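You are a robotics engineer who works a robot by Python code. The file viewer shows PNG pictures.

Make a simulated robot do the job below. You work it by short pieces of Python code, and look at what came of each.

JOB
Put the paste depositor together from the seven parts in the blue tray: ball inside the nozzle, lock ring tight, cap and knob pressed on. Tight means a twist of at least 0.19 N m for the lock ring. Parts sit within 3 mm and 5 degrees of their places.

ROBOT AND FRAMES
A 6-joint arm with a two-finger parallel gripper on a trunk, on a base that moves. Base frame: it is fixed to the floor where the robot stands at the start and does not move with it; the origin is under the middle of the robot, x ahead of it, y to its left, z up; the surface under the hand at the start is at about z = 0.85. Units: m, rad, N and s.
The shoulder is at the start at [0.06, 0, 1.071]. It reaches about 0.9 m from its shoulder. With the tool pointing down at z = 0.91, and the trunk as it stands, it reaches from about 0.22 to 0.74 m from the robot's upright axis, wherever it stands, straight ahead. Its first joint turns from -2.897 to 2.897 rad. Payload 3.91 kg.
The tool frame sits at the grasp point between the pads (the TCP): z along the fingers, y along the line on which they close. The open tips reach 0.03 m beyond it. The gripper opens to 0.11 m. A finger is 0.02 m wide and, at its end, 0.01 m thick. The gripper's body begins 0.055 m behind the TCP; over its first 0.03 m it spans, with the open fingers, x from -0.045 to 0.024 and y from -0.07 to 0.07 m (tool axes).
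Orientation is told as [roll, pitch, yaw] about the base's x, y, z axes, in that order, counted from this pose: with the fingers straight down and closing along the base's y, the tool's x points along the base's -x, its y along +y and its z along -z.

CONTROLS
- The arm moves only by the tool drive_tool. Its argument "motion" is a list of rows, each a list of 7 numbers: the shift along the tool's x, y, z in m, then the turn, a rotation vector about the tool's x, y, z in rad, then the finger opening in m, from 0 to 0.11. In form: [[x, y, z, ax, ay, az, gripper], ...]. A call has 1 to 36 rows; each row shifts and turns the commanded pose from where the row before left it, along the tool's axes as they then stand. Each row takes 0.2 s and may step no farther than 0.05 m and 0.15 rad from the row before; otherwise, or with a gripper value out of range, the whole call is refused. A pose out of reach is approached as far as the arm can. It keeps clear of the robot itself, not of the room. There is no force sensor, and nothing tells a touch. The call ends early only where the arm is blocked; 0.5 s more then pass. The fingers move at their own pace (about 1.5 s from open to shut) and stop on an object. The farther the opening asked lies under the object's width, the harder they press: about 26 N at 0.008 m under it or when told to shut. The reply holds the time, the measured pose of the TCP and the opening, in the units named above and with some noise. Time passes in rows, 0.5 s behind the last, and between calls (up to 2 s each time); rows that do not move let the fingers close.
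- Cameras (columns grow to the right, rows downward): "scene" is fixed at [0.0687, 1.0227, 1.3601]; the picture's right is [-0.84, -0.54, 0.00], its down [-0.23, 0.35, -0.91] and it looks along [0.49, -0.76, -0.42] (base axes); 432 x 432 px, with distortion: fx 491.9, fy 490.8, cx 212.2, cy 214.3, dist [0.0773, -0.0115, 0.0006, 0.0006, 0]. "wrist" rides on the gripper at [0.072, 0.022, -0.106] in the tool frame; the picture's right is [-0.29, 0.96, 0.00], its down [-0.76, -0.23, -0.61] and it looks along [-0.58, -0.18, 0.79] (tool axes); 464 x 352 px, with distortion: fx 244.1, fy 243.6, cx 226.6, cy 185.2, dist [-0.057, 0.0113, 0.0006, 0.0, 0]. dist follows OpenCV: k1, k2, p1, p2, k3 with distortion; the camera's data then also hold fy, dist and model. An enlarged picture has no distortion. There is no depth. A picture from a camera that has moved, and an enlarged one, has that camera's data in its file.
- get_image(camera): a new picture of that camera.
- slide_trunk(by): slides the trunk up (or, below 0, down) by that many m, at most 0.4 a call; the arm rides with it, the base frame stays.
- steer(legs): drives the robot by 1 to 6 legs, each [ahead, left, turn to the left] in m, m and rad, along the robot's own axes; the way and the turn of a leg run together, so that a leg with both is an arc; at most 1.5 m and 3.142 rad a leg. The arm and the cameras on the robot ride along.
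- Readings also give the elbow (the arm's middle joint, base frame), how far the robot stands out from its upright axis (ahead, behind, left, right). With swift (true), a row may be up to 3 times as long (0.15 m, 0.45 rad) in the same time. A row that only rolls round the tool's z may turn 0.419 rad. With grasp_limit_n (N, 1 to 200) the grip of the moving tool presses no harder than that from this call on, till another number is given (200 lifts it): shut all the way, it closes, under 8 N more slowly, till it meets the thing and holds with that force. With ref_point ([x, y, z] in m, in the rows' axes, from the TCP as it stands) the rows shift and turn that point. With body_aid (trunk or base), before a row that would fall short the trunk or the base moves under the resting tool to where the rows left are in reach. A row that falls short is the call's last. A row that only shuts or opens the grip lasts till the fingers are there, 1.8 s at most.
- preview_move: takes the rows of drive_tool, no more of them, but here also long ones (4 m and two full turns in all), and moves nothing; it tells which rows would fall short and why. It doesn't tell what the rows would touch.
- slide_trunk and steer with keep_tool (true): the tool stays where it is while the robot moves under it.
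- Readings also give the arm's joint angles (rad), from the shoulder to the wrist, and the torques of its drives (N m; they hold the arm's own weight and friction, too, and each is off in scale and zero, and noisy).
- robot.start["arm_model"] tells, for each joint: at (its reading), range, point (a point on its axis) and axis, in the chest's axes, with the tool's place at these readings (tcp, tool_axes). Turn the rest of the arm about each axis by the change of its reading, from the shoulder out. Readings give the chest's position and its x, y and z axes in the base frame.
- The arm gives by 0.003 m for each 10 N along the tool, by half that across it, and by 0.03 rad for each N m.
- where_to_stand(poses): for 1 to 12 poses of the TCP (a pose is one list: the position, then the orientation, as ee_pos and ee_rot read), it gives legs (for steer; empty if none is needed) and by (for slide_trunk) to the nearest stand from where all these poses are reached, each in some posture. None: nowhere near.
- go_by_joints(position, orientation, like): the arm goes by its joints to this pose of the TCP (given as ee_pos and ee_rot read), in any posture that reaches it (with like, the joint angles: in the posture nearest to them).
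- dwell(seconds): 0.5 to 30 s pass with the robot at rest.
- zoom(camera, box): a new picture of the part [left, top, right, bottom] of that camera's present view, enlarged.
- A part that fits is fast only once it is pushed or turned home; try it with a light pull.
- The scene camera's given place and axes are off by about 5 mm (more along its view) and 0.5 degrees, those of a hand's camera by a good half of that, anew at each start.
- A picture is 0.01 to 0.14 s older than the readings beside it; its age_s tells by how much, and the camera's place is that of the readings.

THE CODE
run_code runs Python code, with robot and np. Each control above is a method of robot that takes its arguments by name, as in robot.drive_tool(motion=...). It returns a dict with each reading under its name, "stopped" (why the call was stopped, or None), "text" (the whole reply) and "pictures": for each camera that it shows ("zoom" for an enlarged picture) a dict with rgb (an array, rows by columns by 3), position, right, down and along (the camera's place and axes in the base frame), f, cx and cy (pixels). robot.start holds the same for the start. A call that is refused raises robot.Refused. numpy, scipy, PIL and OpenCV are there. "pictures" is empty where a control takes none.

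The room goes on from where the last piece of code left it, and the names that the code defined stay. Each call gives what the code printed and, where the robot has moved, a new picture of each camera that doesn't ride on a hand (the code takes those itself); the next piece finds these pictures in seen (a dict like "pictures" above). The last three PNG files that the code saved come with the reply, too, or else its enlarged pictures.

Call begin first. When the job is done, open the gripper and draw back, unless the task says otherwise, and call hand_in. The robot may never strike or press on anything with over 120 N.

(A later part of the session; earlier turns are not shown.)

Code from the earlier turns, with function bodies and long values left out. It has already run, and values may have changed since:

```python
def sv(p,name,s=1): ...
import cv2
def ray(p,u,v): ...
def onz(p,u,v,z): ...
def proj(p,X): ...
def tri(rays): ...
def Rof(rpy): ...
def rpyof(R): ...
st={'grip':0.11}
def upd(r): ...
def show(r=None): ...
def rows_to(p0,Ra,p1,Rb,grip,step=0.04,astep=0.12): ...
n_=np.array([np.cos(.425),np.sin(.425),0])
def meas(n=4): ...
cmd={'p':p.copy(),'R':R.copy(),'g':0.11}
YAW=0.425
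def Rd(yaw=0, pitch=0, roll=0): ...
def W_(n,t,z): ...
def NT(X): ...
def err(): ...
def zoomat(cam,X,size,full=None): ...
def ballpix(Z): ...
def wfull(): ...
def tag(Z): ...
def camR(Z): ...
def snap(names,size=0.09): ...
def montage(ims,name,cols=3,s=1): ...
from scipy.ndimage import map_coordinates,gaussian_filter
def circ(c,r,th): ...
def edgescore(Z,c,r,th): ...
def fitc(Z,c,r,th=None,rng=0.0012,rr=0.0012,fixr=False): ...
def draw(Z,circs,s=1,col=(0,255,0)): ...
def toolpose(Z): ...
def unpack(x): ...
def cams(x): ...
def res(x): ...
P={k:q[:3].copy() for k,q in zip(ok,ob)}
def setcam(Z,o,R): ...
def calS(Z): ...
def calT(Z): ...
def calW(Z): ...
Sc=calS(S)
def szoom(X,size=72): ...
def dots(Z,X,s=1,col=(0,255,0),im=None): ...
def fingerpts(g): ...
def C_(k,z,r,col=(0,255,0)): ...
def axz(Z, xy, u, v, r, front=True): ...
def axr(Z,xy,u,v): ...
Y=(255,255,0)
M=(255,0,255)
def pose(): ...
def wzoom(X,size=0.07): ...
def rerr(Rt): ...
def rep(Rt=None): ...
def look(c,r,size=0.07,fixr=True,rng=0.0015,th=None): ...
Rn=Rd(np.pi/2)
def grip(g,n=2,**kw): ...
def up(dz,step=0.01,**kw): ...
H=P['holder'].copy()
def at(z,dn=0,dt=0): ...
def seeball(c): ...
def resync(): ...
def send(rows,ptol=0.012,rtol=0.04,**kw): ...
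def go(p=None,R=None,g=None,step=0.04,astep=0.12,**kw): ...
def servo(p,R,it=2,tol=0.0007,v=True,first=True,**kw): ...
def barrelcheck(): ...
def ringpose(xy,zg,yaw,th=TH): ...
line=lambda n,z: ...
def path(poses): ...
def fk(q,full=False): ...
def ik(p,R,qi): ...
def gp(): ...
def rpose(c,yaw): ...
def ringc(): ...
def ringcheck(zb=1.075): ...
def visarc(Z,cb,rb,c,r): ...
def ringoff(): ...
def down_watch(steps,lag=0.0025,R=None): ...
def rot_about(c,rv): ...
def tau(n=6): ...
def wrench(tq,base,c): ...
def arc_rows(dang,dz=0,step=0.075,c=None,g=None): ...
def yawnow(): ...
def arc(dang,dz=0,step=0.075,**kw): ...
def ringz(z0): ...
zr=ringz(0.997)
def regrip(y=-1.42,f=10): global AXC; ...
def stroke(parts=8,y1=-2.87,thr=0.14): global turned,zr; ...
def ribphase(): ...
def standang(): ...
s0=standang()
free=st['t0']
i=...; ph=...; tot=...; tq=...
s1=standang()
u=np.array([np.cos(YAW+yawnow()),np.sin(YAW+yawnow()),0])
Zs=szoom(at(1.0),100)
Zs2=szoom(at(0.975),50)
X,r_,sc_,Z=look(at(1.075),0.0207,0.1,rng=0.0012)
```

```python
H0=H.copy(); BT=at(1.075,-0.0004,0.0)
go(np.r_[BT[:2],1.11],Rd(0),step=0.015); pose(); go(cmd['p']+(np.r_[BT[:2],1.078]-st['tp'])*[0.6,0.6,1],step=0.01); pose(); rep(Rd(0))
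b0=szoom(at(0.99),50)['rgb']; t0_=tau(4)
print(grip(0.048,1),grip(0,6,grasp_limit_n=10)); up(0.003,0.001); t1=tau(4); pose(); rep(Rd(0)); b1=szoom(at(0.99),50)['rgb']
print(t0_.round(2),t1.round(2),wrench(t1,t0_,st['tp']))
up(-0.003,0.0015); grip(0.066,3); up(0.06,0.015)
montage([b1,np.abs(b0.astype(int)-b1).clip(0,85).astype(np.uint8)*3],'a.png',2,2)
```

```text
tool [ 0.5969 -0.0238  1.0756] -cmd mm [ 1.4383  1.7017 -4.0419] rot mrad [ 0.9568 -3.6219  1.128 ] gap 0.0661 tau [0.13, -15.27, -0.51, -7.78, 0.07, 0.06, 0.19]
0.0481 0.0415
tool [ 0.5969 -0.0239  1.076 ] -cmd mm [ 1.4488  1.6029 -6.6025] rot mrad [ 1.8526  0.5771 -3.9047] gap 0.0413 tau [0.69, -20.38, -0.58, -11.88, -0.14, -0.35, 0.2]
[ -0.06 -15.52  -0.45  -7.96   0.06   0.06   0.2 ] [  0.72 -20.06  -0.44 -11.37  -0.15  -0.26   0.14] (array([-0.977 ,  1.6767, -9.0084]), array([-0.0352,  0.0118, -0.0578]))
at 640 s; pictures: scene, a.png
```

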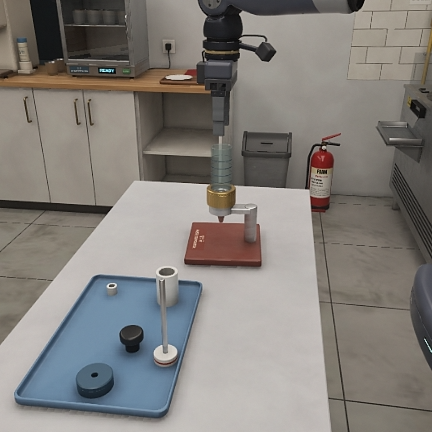

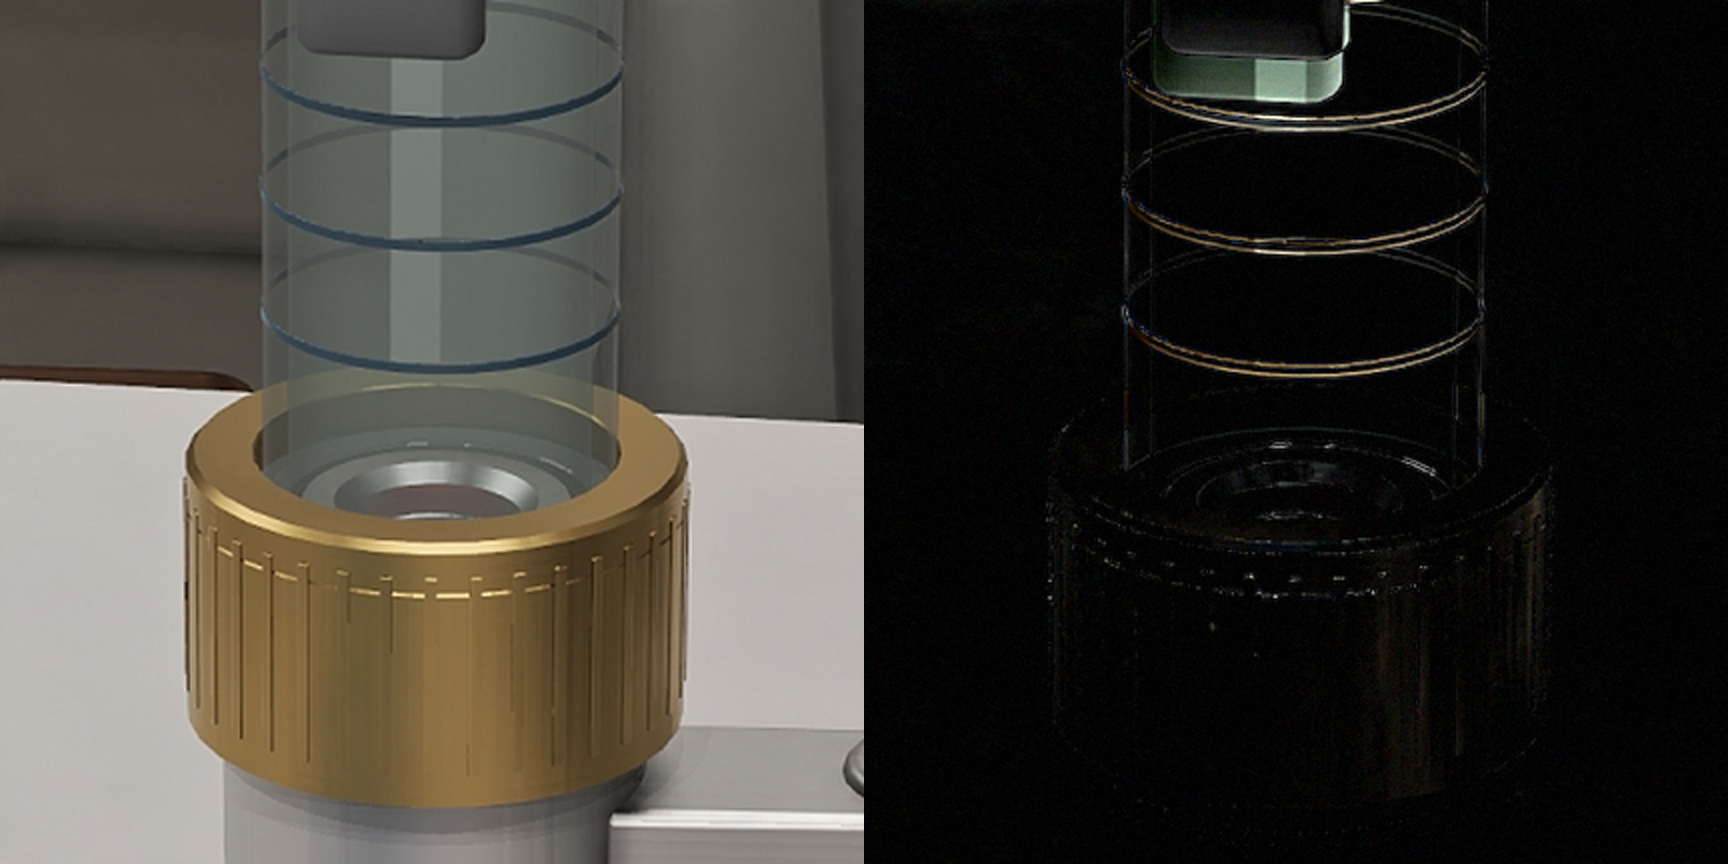

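```python
Rq=P['rod']; R_=Rd(0)
go(at(1.15),R_); go(W_(0.633,0.20,1.15),g=0.03); go(np.r_[Rq[:2],1.06]); go(); resync(); go(R=R_)
servo(np.r_[Rq[:2],1.035],R_,it=0,step=0.01)
go(cmd['p']+(np.r_[Rq[:2],0.99]-st['tp'])*[0.6,0.6,1],step=0.01); pose(); rep(R_)
X,r_,sc_,Z=look(P['piston'],0.01737,0.09,rng=0.0012); print(NT(X),(NT(X)-NT(st['tp']))*1000,sc_)
Z2=wzoom(Rq-[0,0,0.01],0.05)
montage([draw(Z,[(X,r_)],2),draw(Z2,[(Rq,0.003)],2),cv2.resize(szoom(Rq-[0,0,0.04],130)['rgb'],None,fx=2,fy=2)],'a.png',2)
```

```text
resync [0.6374 0.3408 1.0581] [-0.0017 -0.0018 -0.0059]
 it 0 err mm [-1.2579  0.142   0.7712] mrad [-1.9376 -3.1322  2.7657] | cmd off [0. 0. 0.] [ 0. -0.  0.]
tool [0.6324 0.3409 0.9895] -cmd mm [-1.488   0.4802  0.2236] rot mrad [-1.4786 -2.7506  2.3084] gap 0.0307 tau [0.43, -16.68, -0.67, -7.05, 0.05, 0.05, 0.2]
[0.6335 0.3407 0.8682] [   1.1353   -0.1926 -121.2483] 9.160257090121657
at 649 s; pictures: scene, a.png
```

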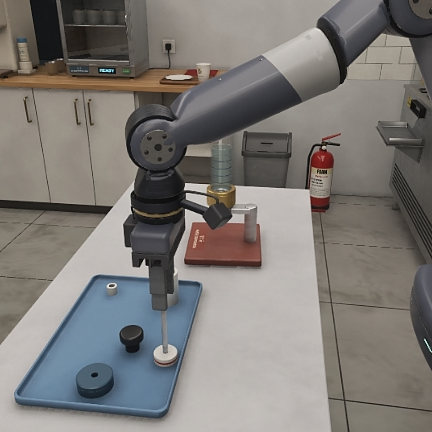

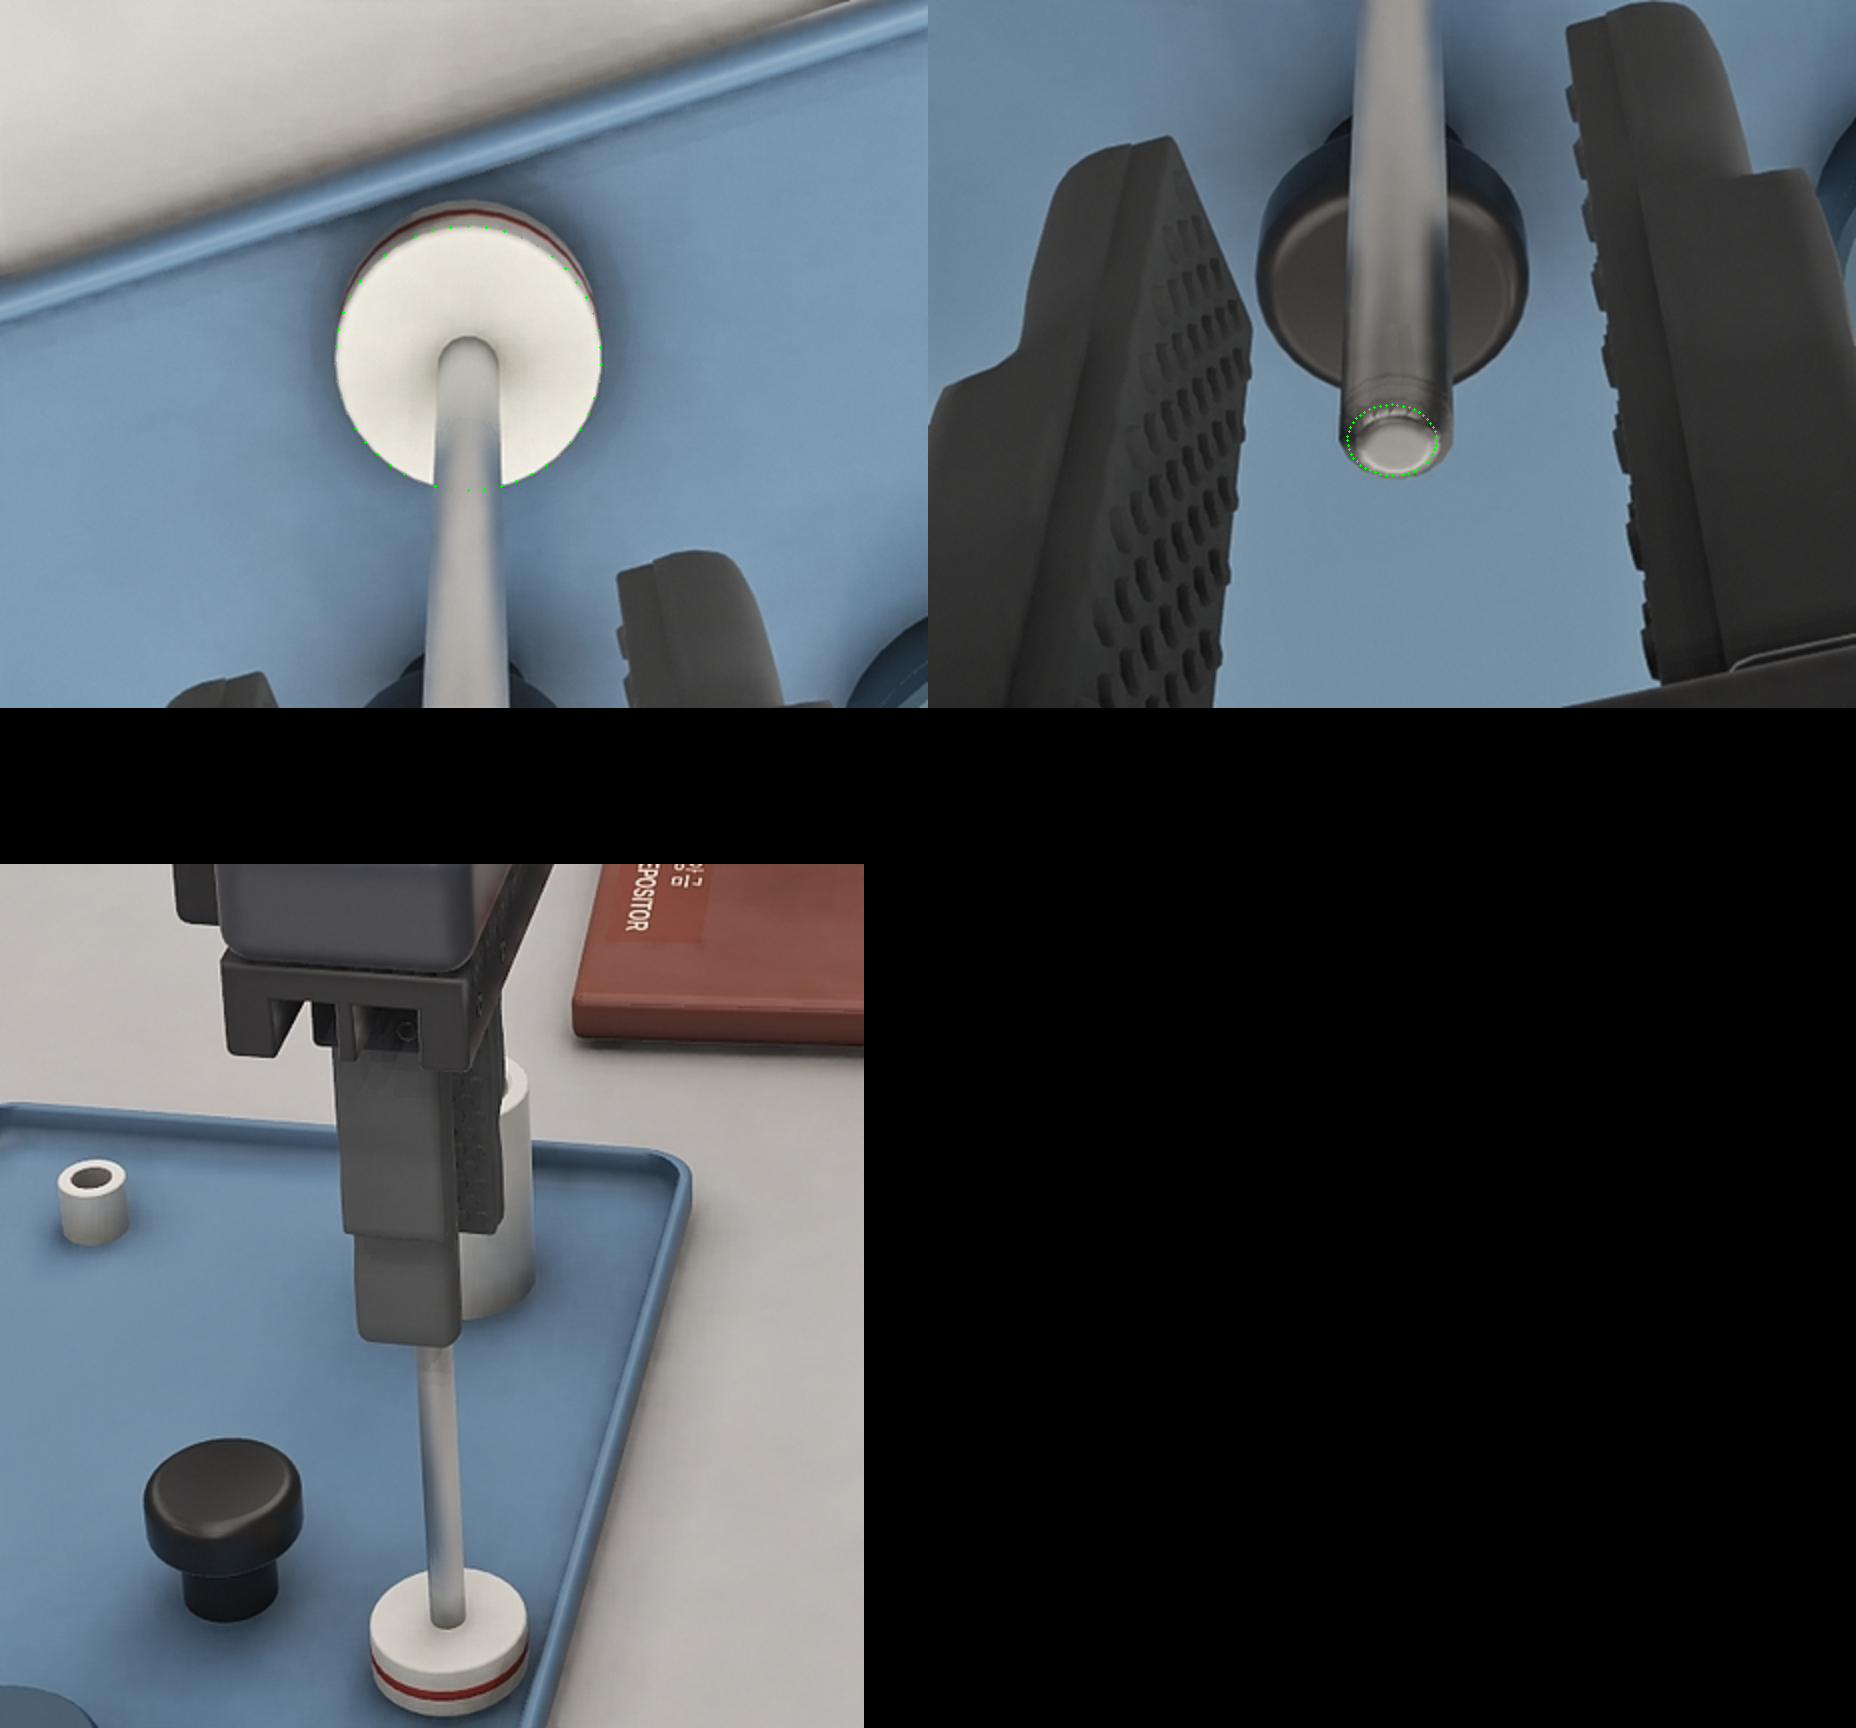

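```python
print(grip(0.014,2),grip(0.0,6,grasp_limit_n=26)); pose(); rep(R_); zg=st['tp'][2]
X,r_,sc_,Z=look(P['piston'],0.01737,0.09,rng=0.0012); PT_=st['tR'].T@(X-st['tp']); print(PT_)
up(0.015,0.005); up(0.08,0.02)
go(W_(0.61,0.22,1.235),step=0.025); go(np.r_[BT[:2],1.235],step=0.025); pose(); rep(R_)
def headc(): return st['tp']+st['tR']@PT_
go(cmd['p']+(np.r_[BT[:2],1.094]-headc())*[0.8,0.8,1],step=0.005); pose(); rep(R_)
def pistcheck():
    c=headc(); X,r_,sc_,Z=look(c,0.01737,0.07,rng=0.0012); print('head-BT',NT(c-BT)*1000,'slip',NT(X-c)*1000,sc_)
    Zs=szoom(at(1.08),50)
    montage([draw(Z,[(X,r_),(BT,0.0208,Y)],2),draw(Zs,[(X,r_),(BT,0.0208,Y)],2)],'a.png',2); return X
X=pistcheck()
```

```text
0.0143 0.0069
tool [0.6322 0.3401 0.9895] -cmd mm [-1.7032 -0.3055  0.3209] rot mrad [ 0.972  -3.4368  2.6311] gap 0.0069 tau [0.18, -16.87, -0.45, -6.91, 0.03, 0.05, 0.21]
[-0.0004  0.0002  0.1213]
tool [ 0.5948 -0.0244  1.2335] -cmd mm [-0.855  -0.1273 -1.4635] rot mrad [ 1.847  -3.3422  1.146 ] gap 0.0069 tau [-0.05, -15.33, -0.66, -8.82, 0.05, 0.1, 0.2]
tool [ 0.5952 -0.0245  1.2158] -cmd mm [-0.4835  0.0215 -1.0172] rot mrad [ 0.9718 -4.6026  2.0887] gap 0.0069 tau [0.14, -15.23, -0.94, -8.33, 0.02, 0.03, 0.22]
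head-BT [ 0.5129  0.1083 19.447 ] slip [ 0.0403 -0.0424  0.    ] 5.514236765698621
at 662 s; pictures: scene, a.png
```

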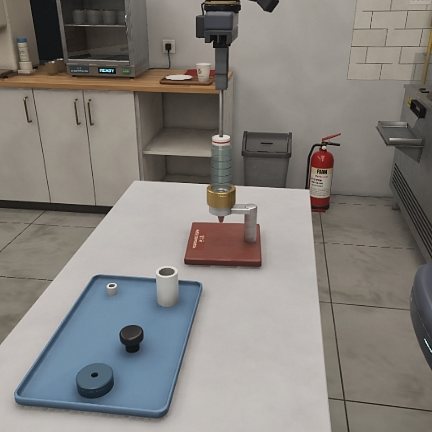

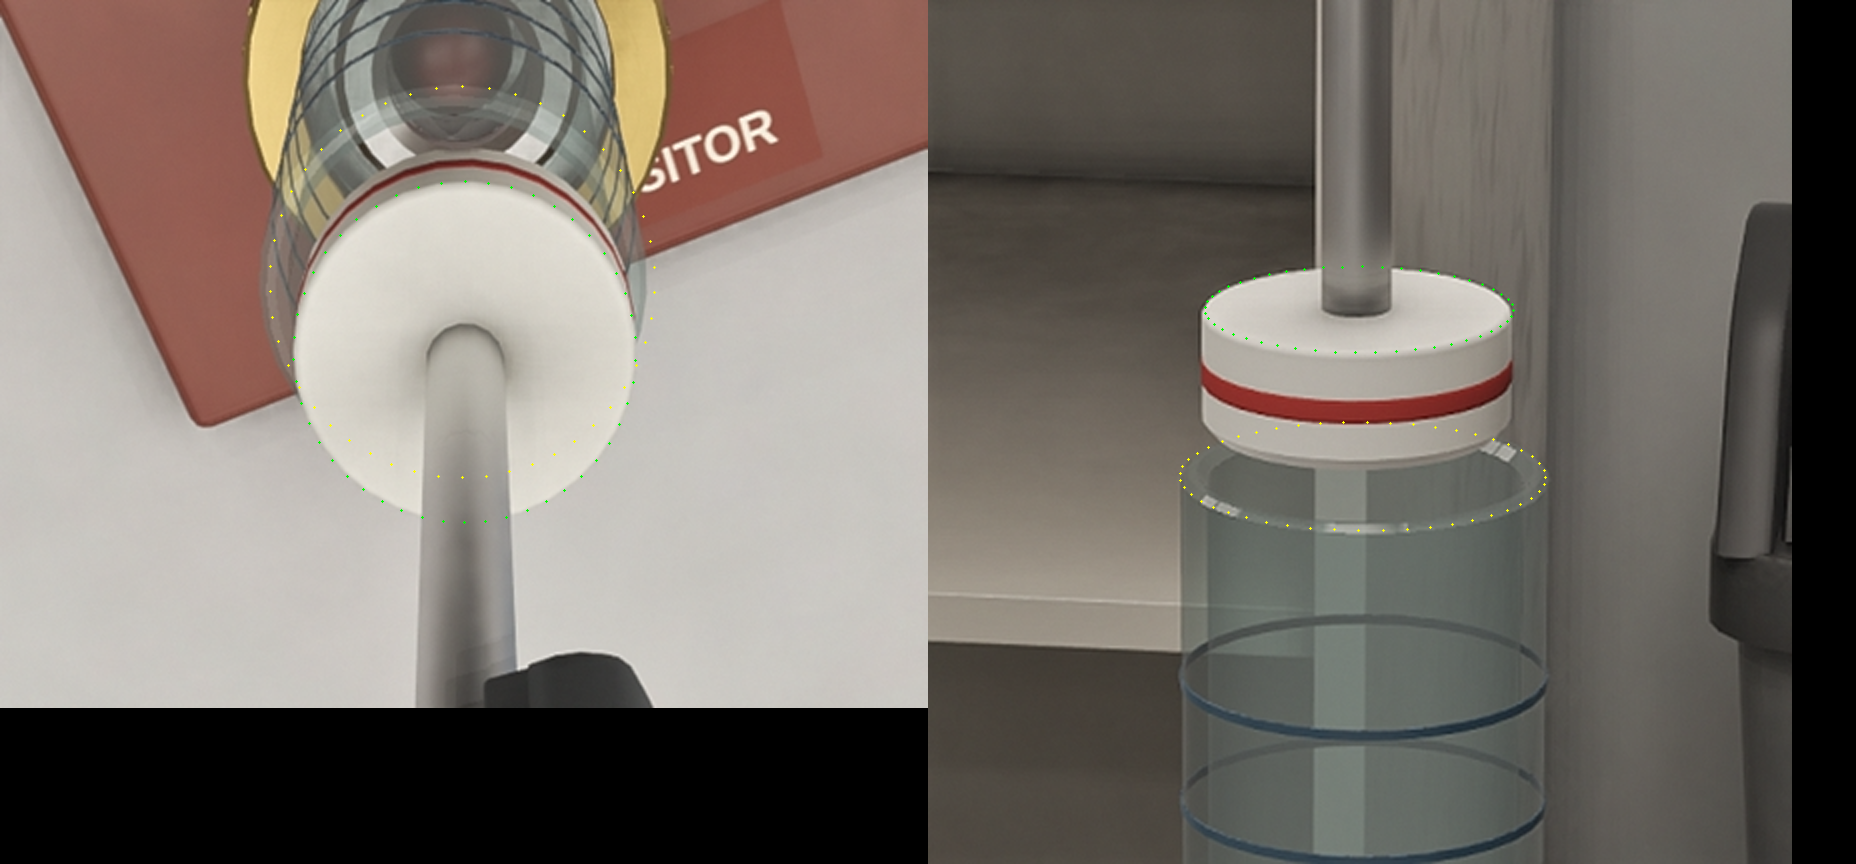

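```python
base=tau(4); lag0=st['tp'][2]-cmd['p'][2]
go(cmd['p']+W_(-0.0005,-0.0008,-0.003),step=0.002); pose(); rep(R_); X=pistcheck()
for d in (0.003,0.003,0.004,0.005):
    up(-d,0.002); pose(); tq=tau(2); print(NT(headc()-BT)*1000,round((st['tp'][2]-cmd['p'][2])*1000,1),wrench(tq,base,headc())[0].round(1))
    if st['tp'][2]-cmd['p'][2]>0.002: break
X=pistcheck()
```

```text
tool [ 0.5954 -0.0237  1.2141] -cmd mm [0.1962 1.6245 0.271 ] rot mrad [ 0.9693 -4.2755  2.4355] gap 0.0069 tau [0.01, -15.16, -0.52, -8.31, 0.08, 0.09, 0.15]
head-BT [ 0.6528  0.9112 17.7349] slip [ 0.0404 -0.0415  0.    ] 5.586848805950159
[ 0.1262 -0.1403 14.5147] 0.1 [ 0.1  0.1 -0.3]
[ 0.2619  1.4254 12.0361] 0.6 [-0.   0.1  0.1]
[ 0.567  -0.0645  7.2708] -0.2 [ 0.   0.2 -0.1]
[0.1418 0.2084 2.5842] 0.1 [-0.   0.  -0.5]
head-BT [0.1418 0.2084 2.5842] slip [ 0.0634 -0.025   0.    ] 6.8837458495786965
at 674 s; pictures: scene, a.png
```

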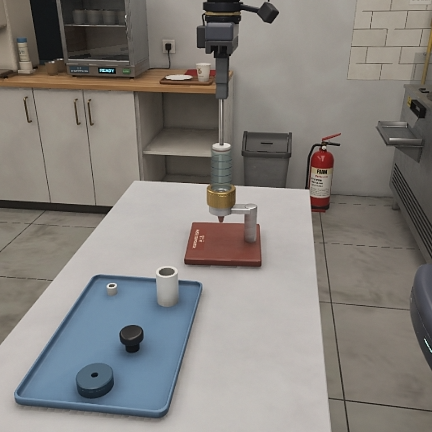

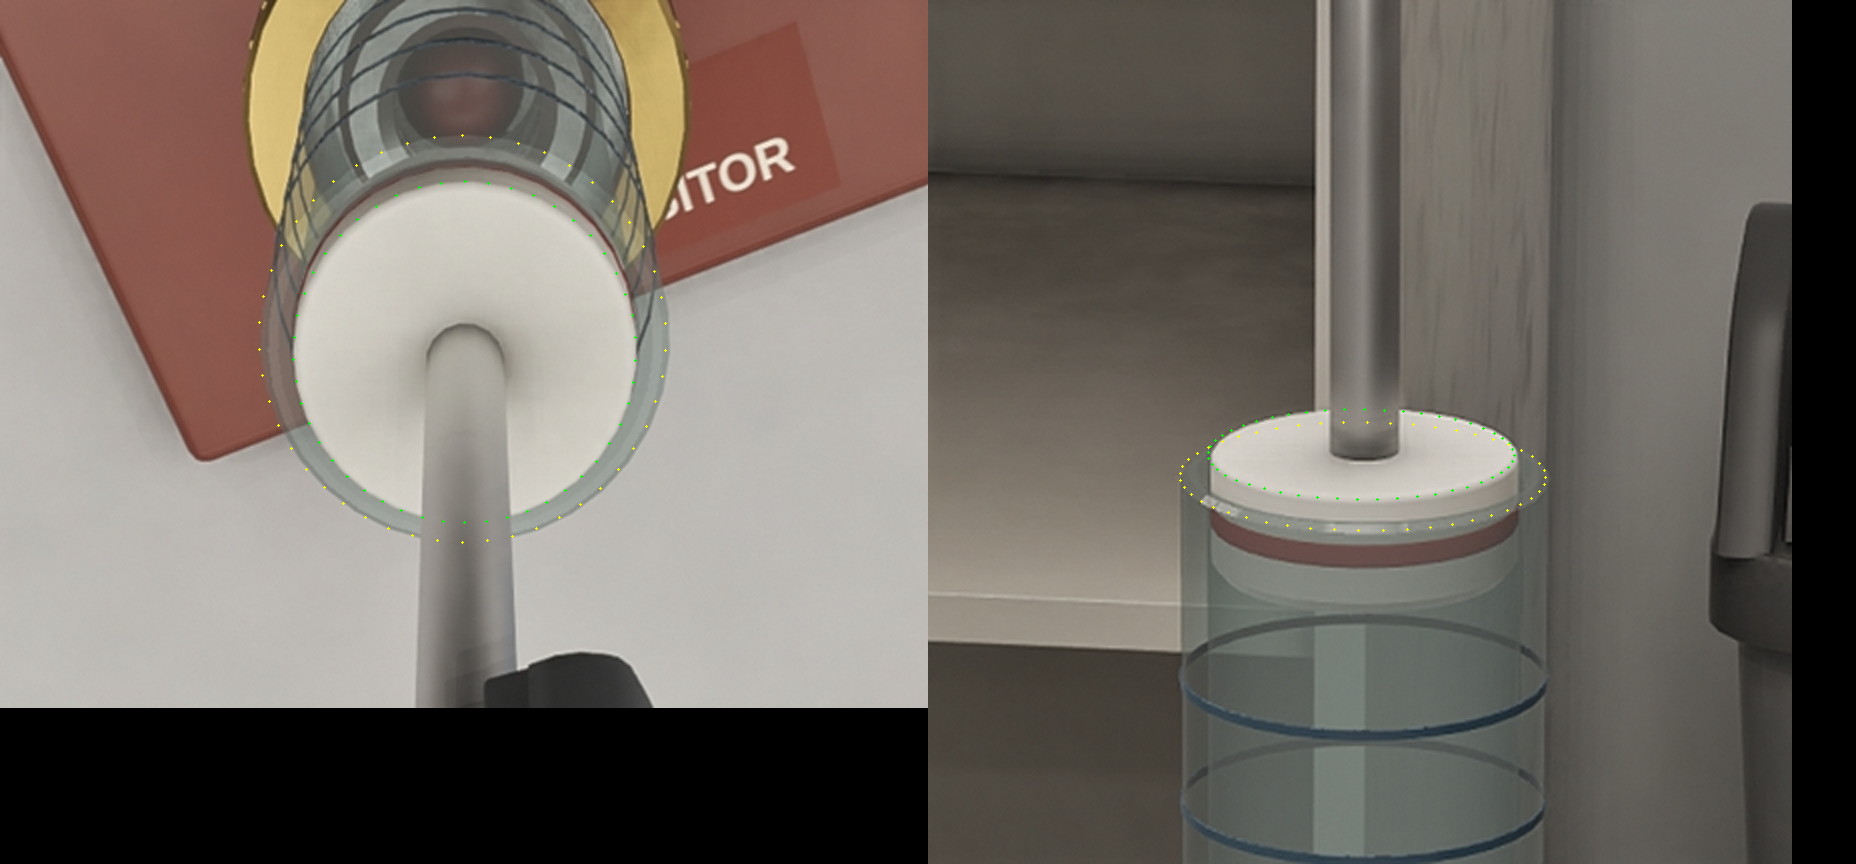

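```python
for d in (0.015,0.015,0.015,0.015,0.015,0.004,0.003,0.002,0.002,0.002):
    e=(headc()-BT)*[1,1,0]
    go(cmd['p']-0.3*e+[0,0,-d],step=0.004); pose(); tq=tau(2); F=wrench(tq,base,headc())[0]
    print(NT(headc()-BT)*1000,round(headc()[2],4),round((st['tp'][2]-cmd['p'][2])*1000,1),F.round(1))
    if st['tp'][2]-cmd['p'][2]>0.0025 or F[2]>5: break
montage([szoom(at(1.04),110)['rgb'],szoom(at(0.99),50)['rgb']],'a.png',2,2)
```

```text
[ -0.2542   0.2055 -12.9076] 1.0621 -0.4 [-0.  -0.   0.3]
[ -0.2326  -0.2196 -27.0749] 1.0479 0.5 [ 0.1  0.1 -0.4]
[ -0.6265  -0.2282 -42.4739] 1.0325 0.1 [0.  0.2 0.5]
[ -0.2402   0.3209 -57.5399] 1.0175 -0.0 [0.  0.1 0. ]
[  0.8375   1.0397 -70.9119] 1.0041 1.6 [-0.  -0.1  0.2]
[ -0.4415   0.2007 -74.7749] 1.0002 1.8 [-0.   0.2 -0. ]
[  0.5376   0.4276 -78.6736] 0.9963 0.9 [-0.1 -0.  -0.1]
[ -0.5347  -0.5634 -79.2869] 0.9957 2.2 [-0.2  0.4  3.1]
[ -0.5309  -0.479  -79.3643] 0.9956 4.2 [-0.4  0.4  6.9]
at 696 s; pictures: scene, a.png
```

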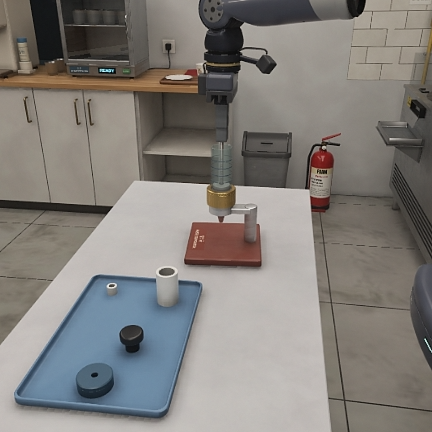

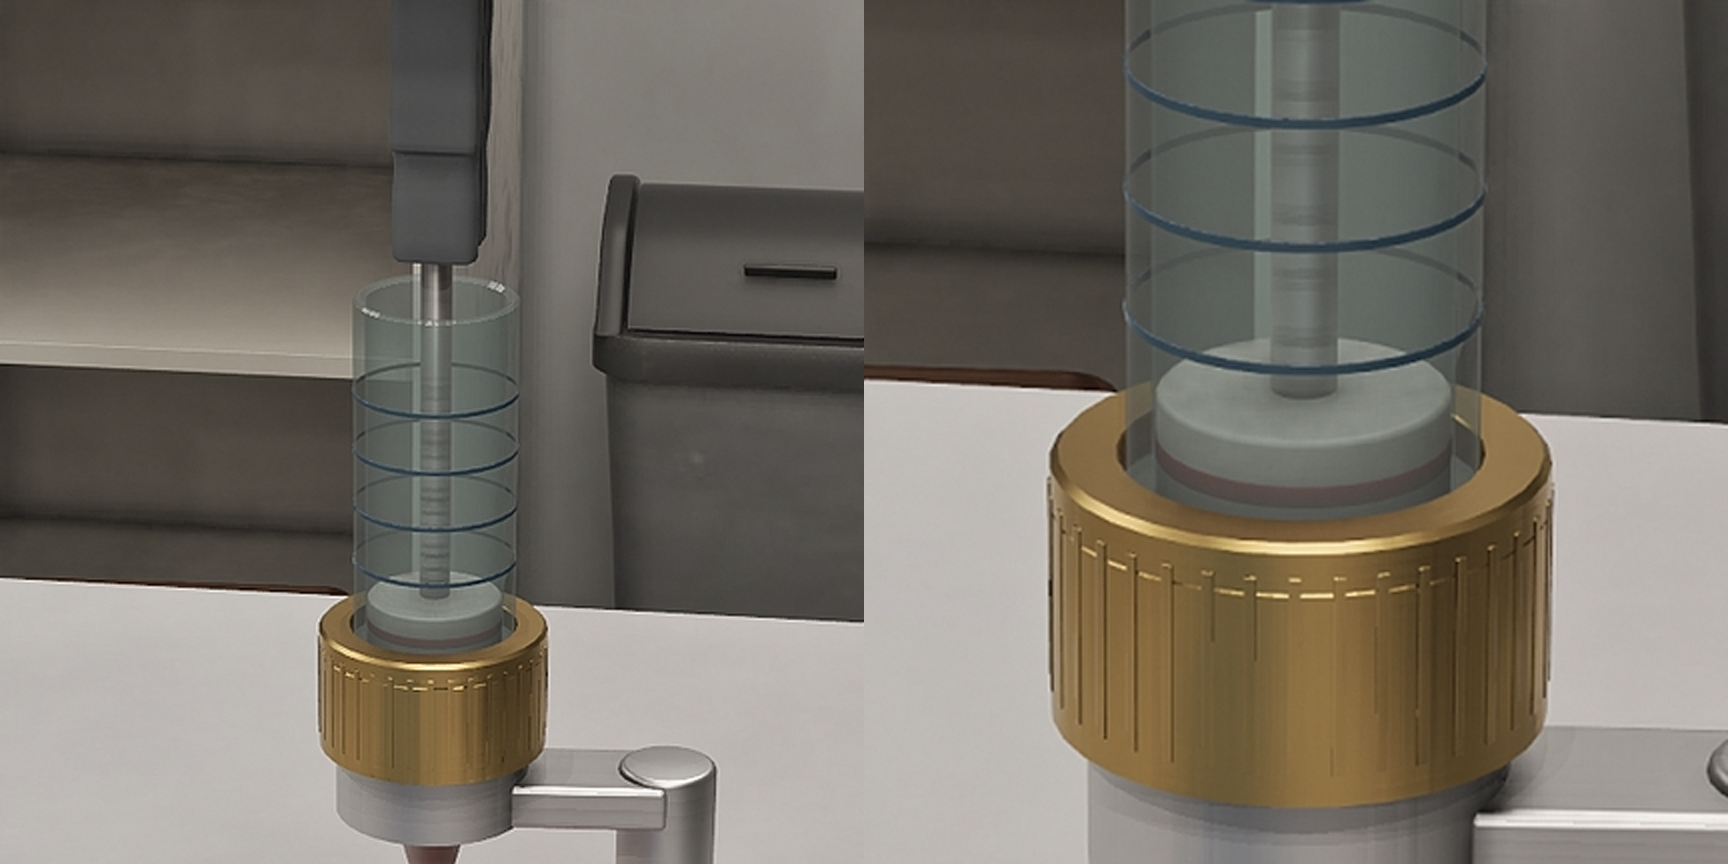

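```python
up(0.003,0.003); grip(0.014,3); grip(0.04,2); up(0.06,0.012); pose()
RTOP=at(1.1218,-0.0004,0)
Z=wzoom(RTOP,0.04); Zs=szoom(RTOP-[0,0,0.02],50)
im1=draw(Z,[(RTOP-[0,0,0.0015],0.004)],2); im2=draw(Zs,[(RTOP-[0,0,0.0015],0.004),(BT,0.0208,Y)],2)
Cq=P['cap']
go(W_(0.62,0.15,1.19),Rd(0.6),g=0.066); go(np.r_[Cq[:2],1.0],Rn); go(); resync(); go(R=Rn)
servo(np.r_[Cq[:2],0.925],Rn,it=0,step=0.02)
go(cmd['p']+(np.r_[Cq[:2],0.8885]-st['tp'])*[0.7,0.7,1],step=0.008); pose(); rep(Rn)
X,r_,sc_,Z=look(Cq,0.00463,0.09,rng=0.0012); print(NT(X),(NT(X)-NT(st['tp']))*1000,sc_)
montage([im1,im2,draw(Z,[(X,r_)],2),cv2.resize(szoom(Cq,90)['rgb'],None,fx=2,fy=2)],'a.png',2)
```

```text
resync [0.7171 0.4013 1.0007] [ 0.0001 -0.0017  1.5779]
 it 0 err mm [1.195  1.7742 0.554 ] mrad [ 0.6742  0.6529 -2.117 ] | cmd off [0. 0. 0.] [ 0. -0. -0.]
tool [0.7168 0.4046 0.8905] -cmd mm [-0.6145  3.4943  2.5048] rot mrad [ 0.5709  0.6081 -1.7888] gap 0.0662 tau [0.07, -22.03, -0.2, -7.74, -0.01, 0.08, 0.21]
[0.7187 0.4035 0.8723] [  1.8427  -1.0855 -18.1024] 6.541686388355107
at 710 s; pictures: scene, a.png
```

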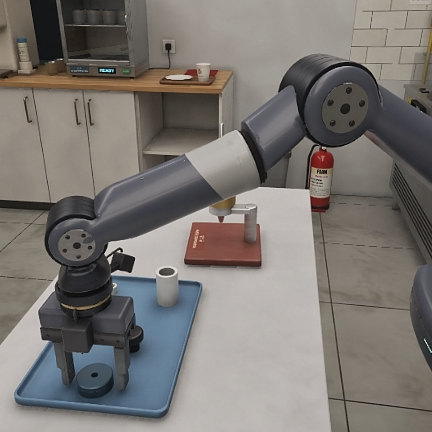

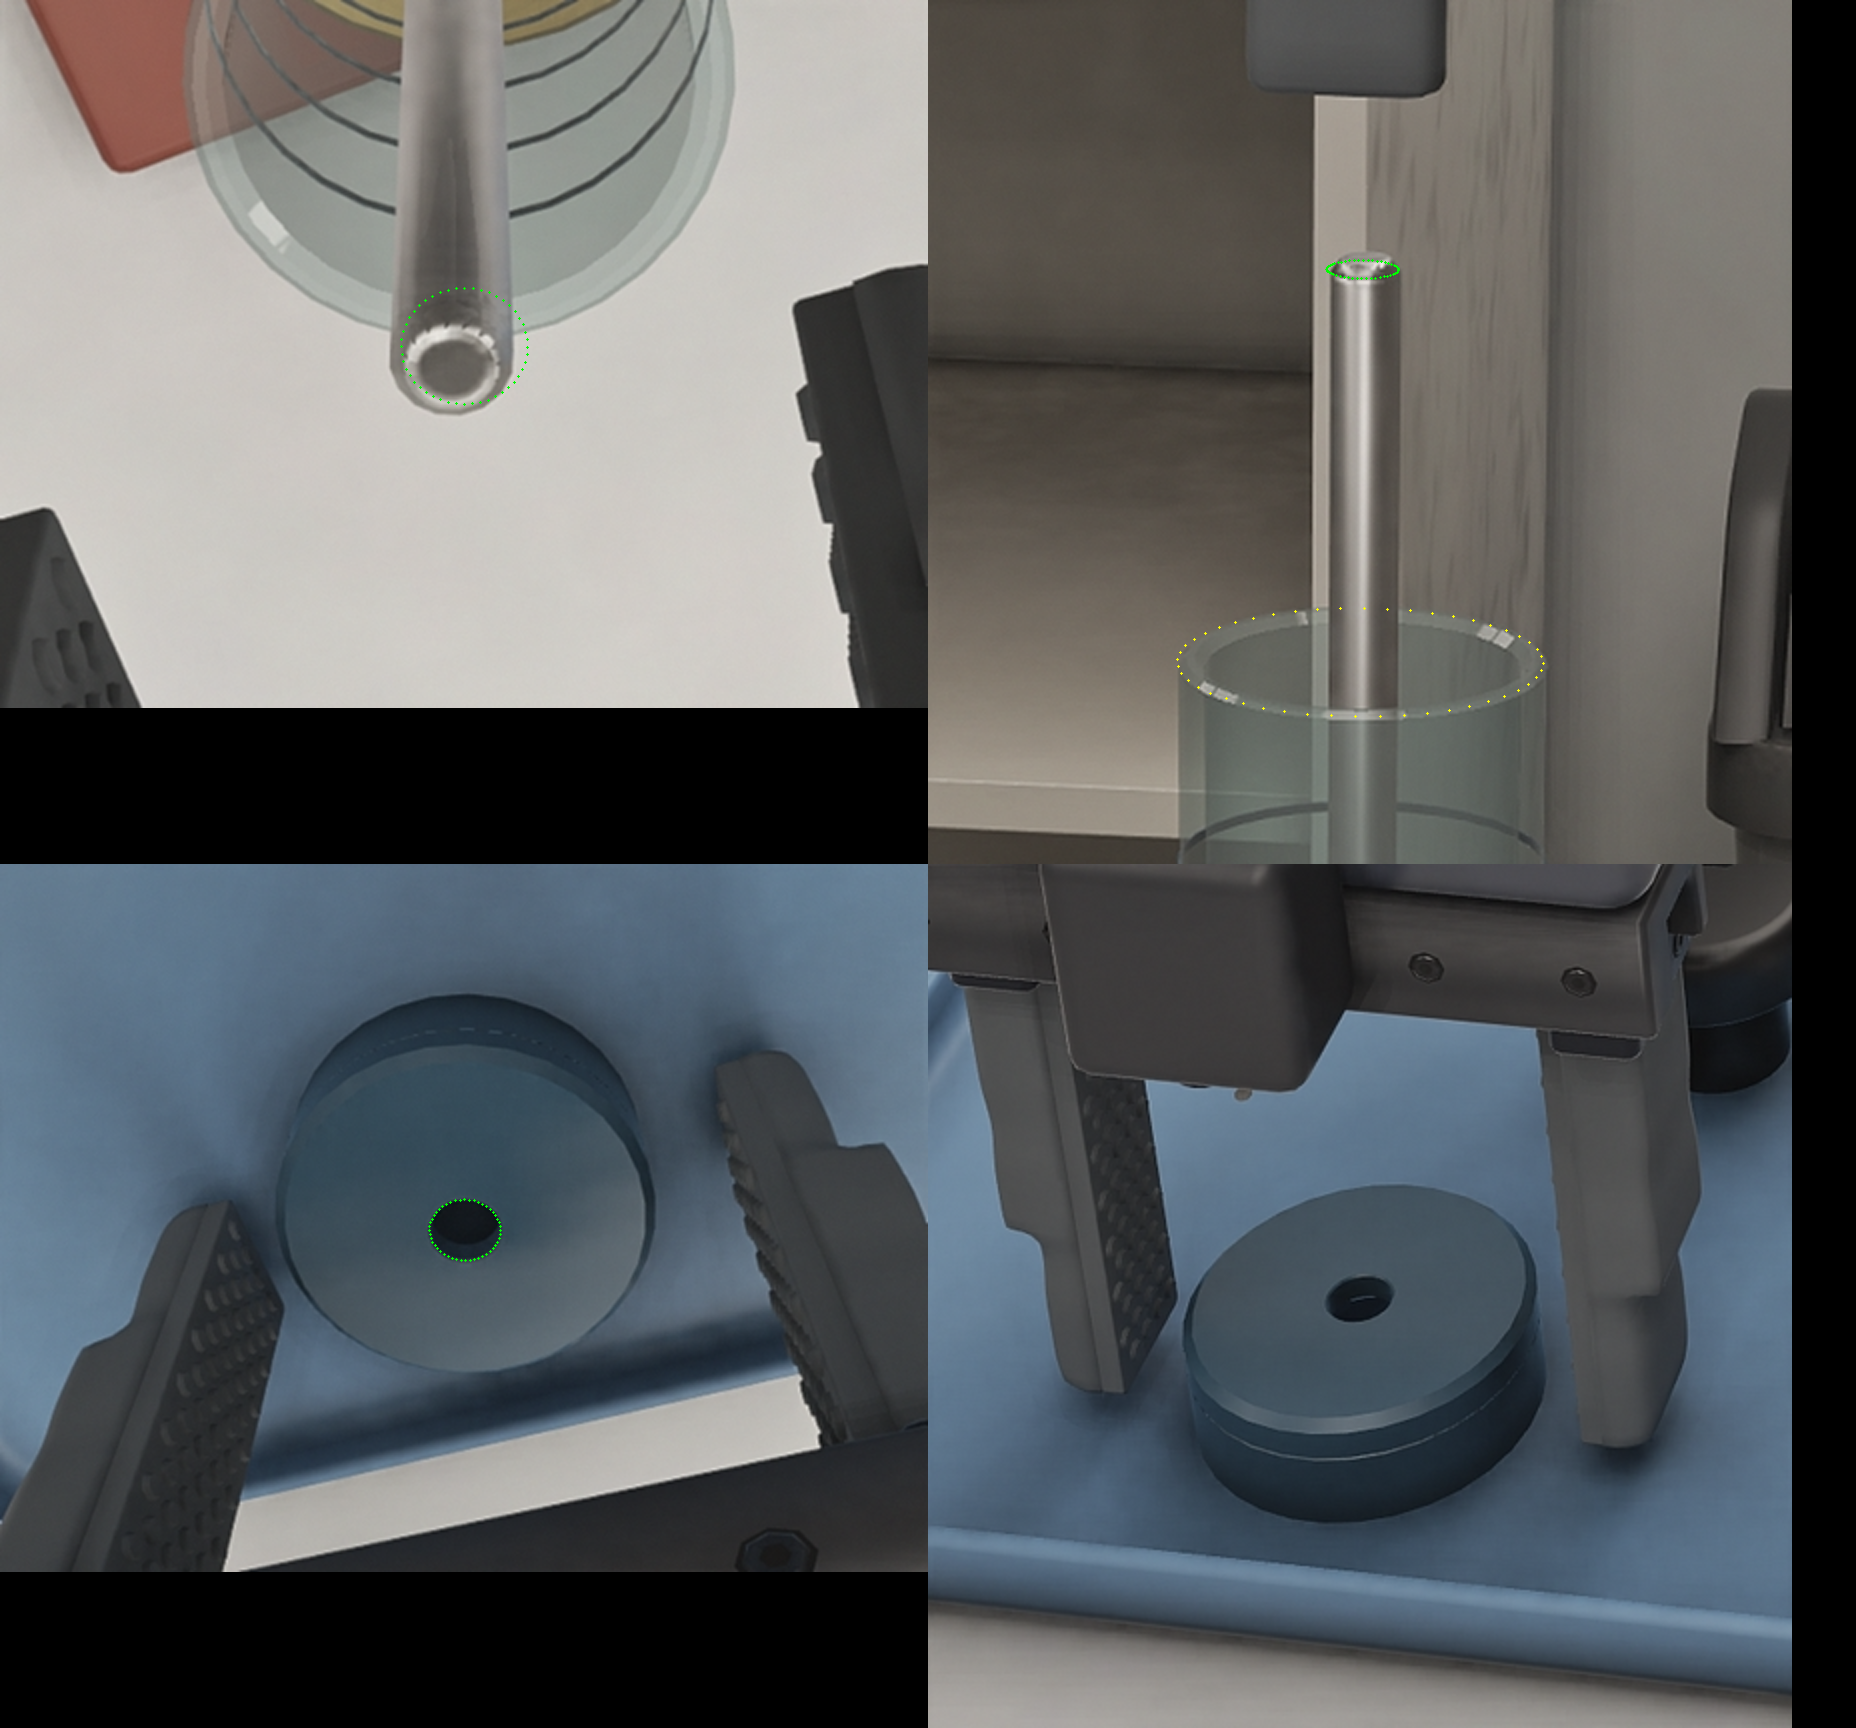

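```python
go(cmd['p']+W_(0.0012,-0.0008,-0.0015),step=0.002); pose(); rep(Rn)
print(grip(0.055,2),grip(0.0,6,grasp_limit_n=26)); pose(); rep(Rn)
X,r_,sc_,Z=look(Cq,0.00463,0.06,rng=0.0015); CT=st['tR'].T@(X-st['tp']); CA=st['tR'].T@[0,0,1.]; print(CT,CA,sc_)
up(0.02,0.005); up(0.1,0.025)
go(W_(0.62,0.2,1.19),Rd(0.6),step=0.03); go(np.r_[BT[:2],1.19],R_,step=0.025); go(); resync(); go(R=R_)
RTOP=at(1.1218,-0.0006,-0.0004)
def capc(): return st['tp']+st['tR']@CT
pose(); go(cmd['p']+(np.r_[RTOP[:2],1.147]-capc())*[0.8,0.8,1],step=0.005); pose(); rep(R_)
def capcheck():
    c=capc(); Z=wzoom(c-[0,0,0.015],0.08); X,r_,sc_=fitc(Z,c,0.00463,fixr=True,rng=0.0006); print('cap-rod',NT(c-RTOP)*1000,'slip',NT(X-c)*1000,round(sc_,1),'axis',NT(st['tR']@CA))
    Zs=szoom(c-[0,0,0.025],50); cs=[(c,0.00463),(RTOP-[0,0,0.0015],0.004,M),(BT,0.0208,Y),(c-[0,0,0.0178],0.0248)]
    montage([draw(Z,cs,2),draw(Zs,cs,2)],'a.png',2)
capcheck()
```

```text
tool [0.7177 0.4035 0.887 ] -cmd mm [-0.9097  3.2112  0.5435] rot mrad [ 0.2908  0.7223 -2.3326] gap 0.0662 tau [-0.02, -22.11, -0.44, -7.72, 0.02, 0.07, 0.2]
0.0553 0.0492
tool [0.719  0.4039 0.8873] -cmd mm [0.3512 3.5577 0.8972] rot mrad [-1.0085 -3.7141 -2.6762] gap 0.0492 tau [-0.1, -21.91, -0.6, -7.68, 0.07, 0.04, 0.19]
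[-0.0003  0.      0.015 ] [ 0.001  -0.0037 -1.    ] 6.005232907010469
resync [ 0.5907 -0.0208  1.19  ] [-0.0058 -0.0019 -0.0018]
tool [ 0.5949 -0.024   1.1642] -cmd mm [ 1.4499 -1.0655  1.7612] rot mrad [ 3.8535  0.9307 -1.1488] gap 0.0492 tau [-0.13, -15.09, -0.72, -8.16, 0.03, 0.04, 0.25]
cap-rod [-0.2591  0.7394 27.3665] slip [-0.083   0.0275  0.    ] 8.2 axis [-0.0001 -0.0076  1.    ]
at 726 s; pictures: scene, a.png
```

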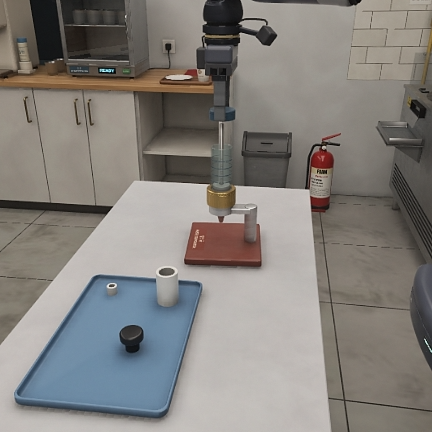

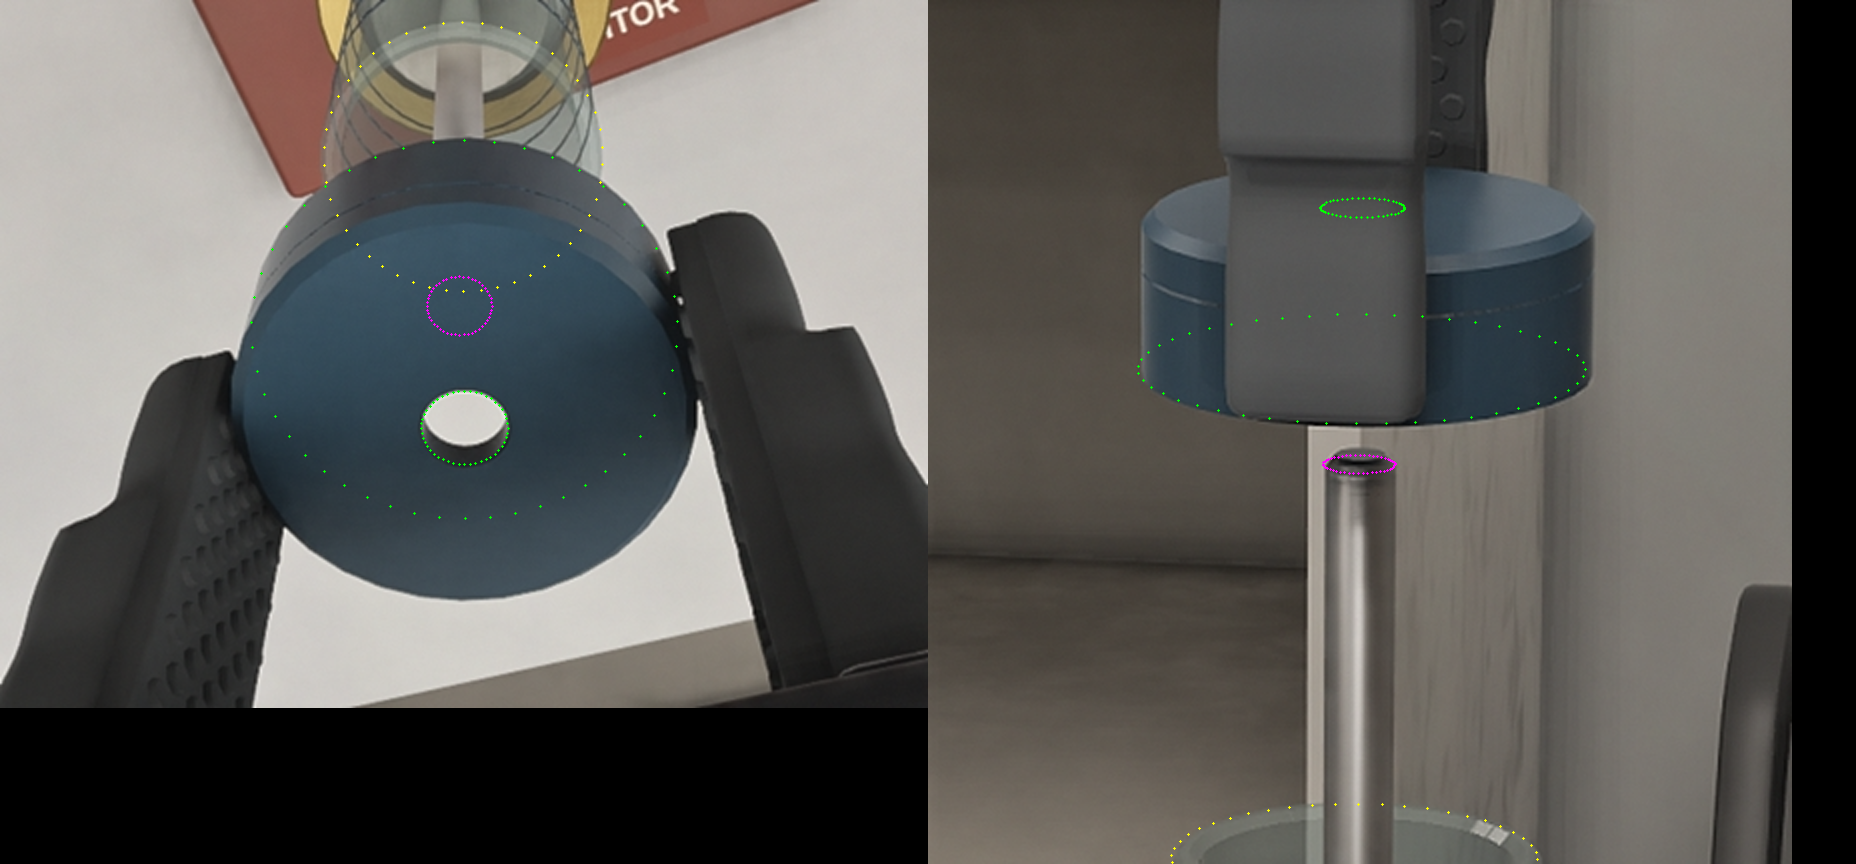

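```python
base=tau(4)
p_,R_2=rot_about(cmd['p']+cmd['R']@CT,-0.002*n_)
go(p_+W_(0.0005,-0.0006,-0.0185),R_2,step=0.004); pose(); rep(R_); capcheck()
```

```text
tool [ 0.5952 -0.0232  1.1446] -cmd mm [1.2793 0.3166 0.7197] rot mrad [ 3.3822  0.8386 -1.245 ] gap 0.0492 tau [-0.19, -15.17, -0.52, -8.02, 0.05, 0.08, 0.18]
cap-rod [0.0716 1.5444 7.8249] slip [-0.0307  0.0157  0.    ] 6.9 axis [-0.0002 -0.0071  1.    ]
at 729 s; pictures: scene, a.png
```

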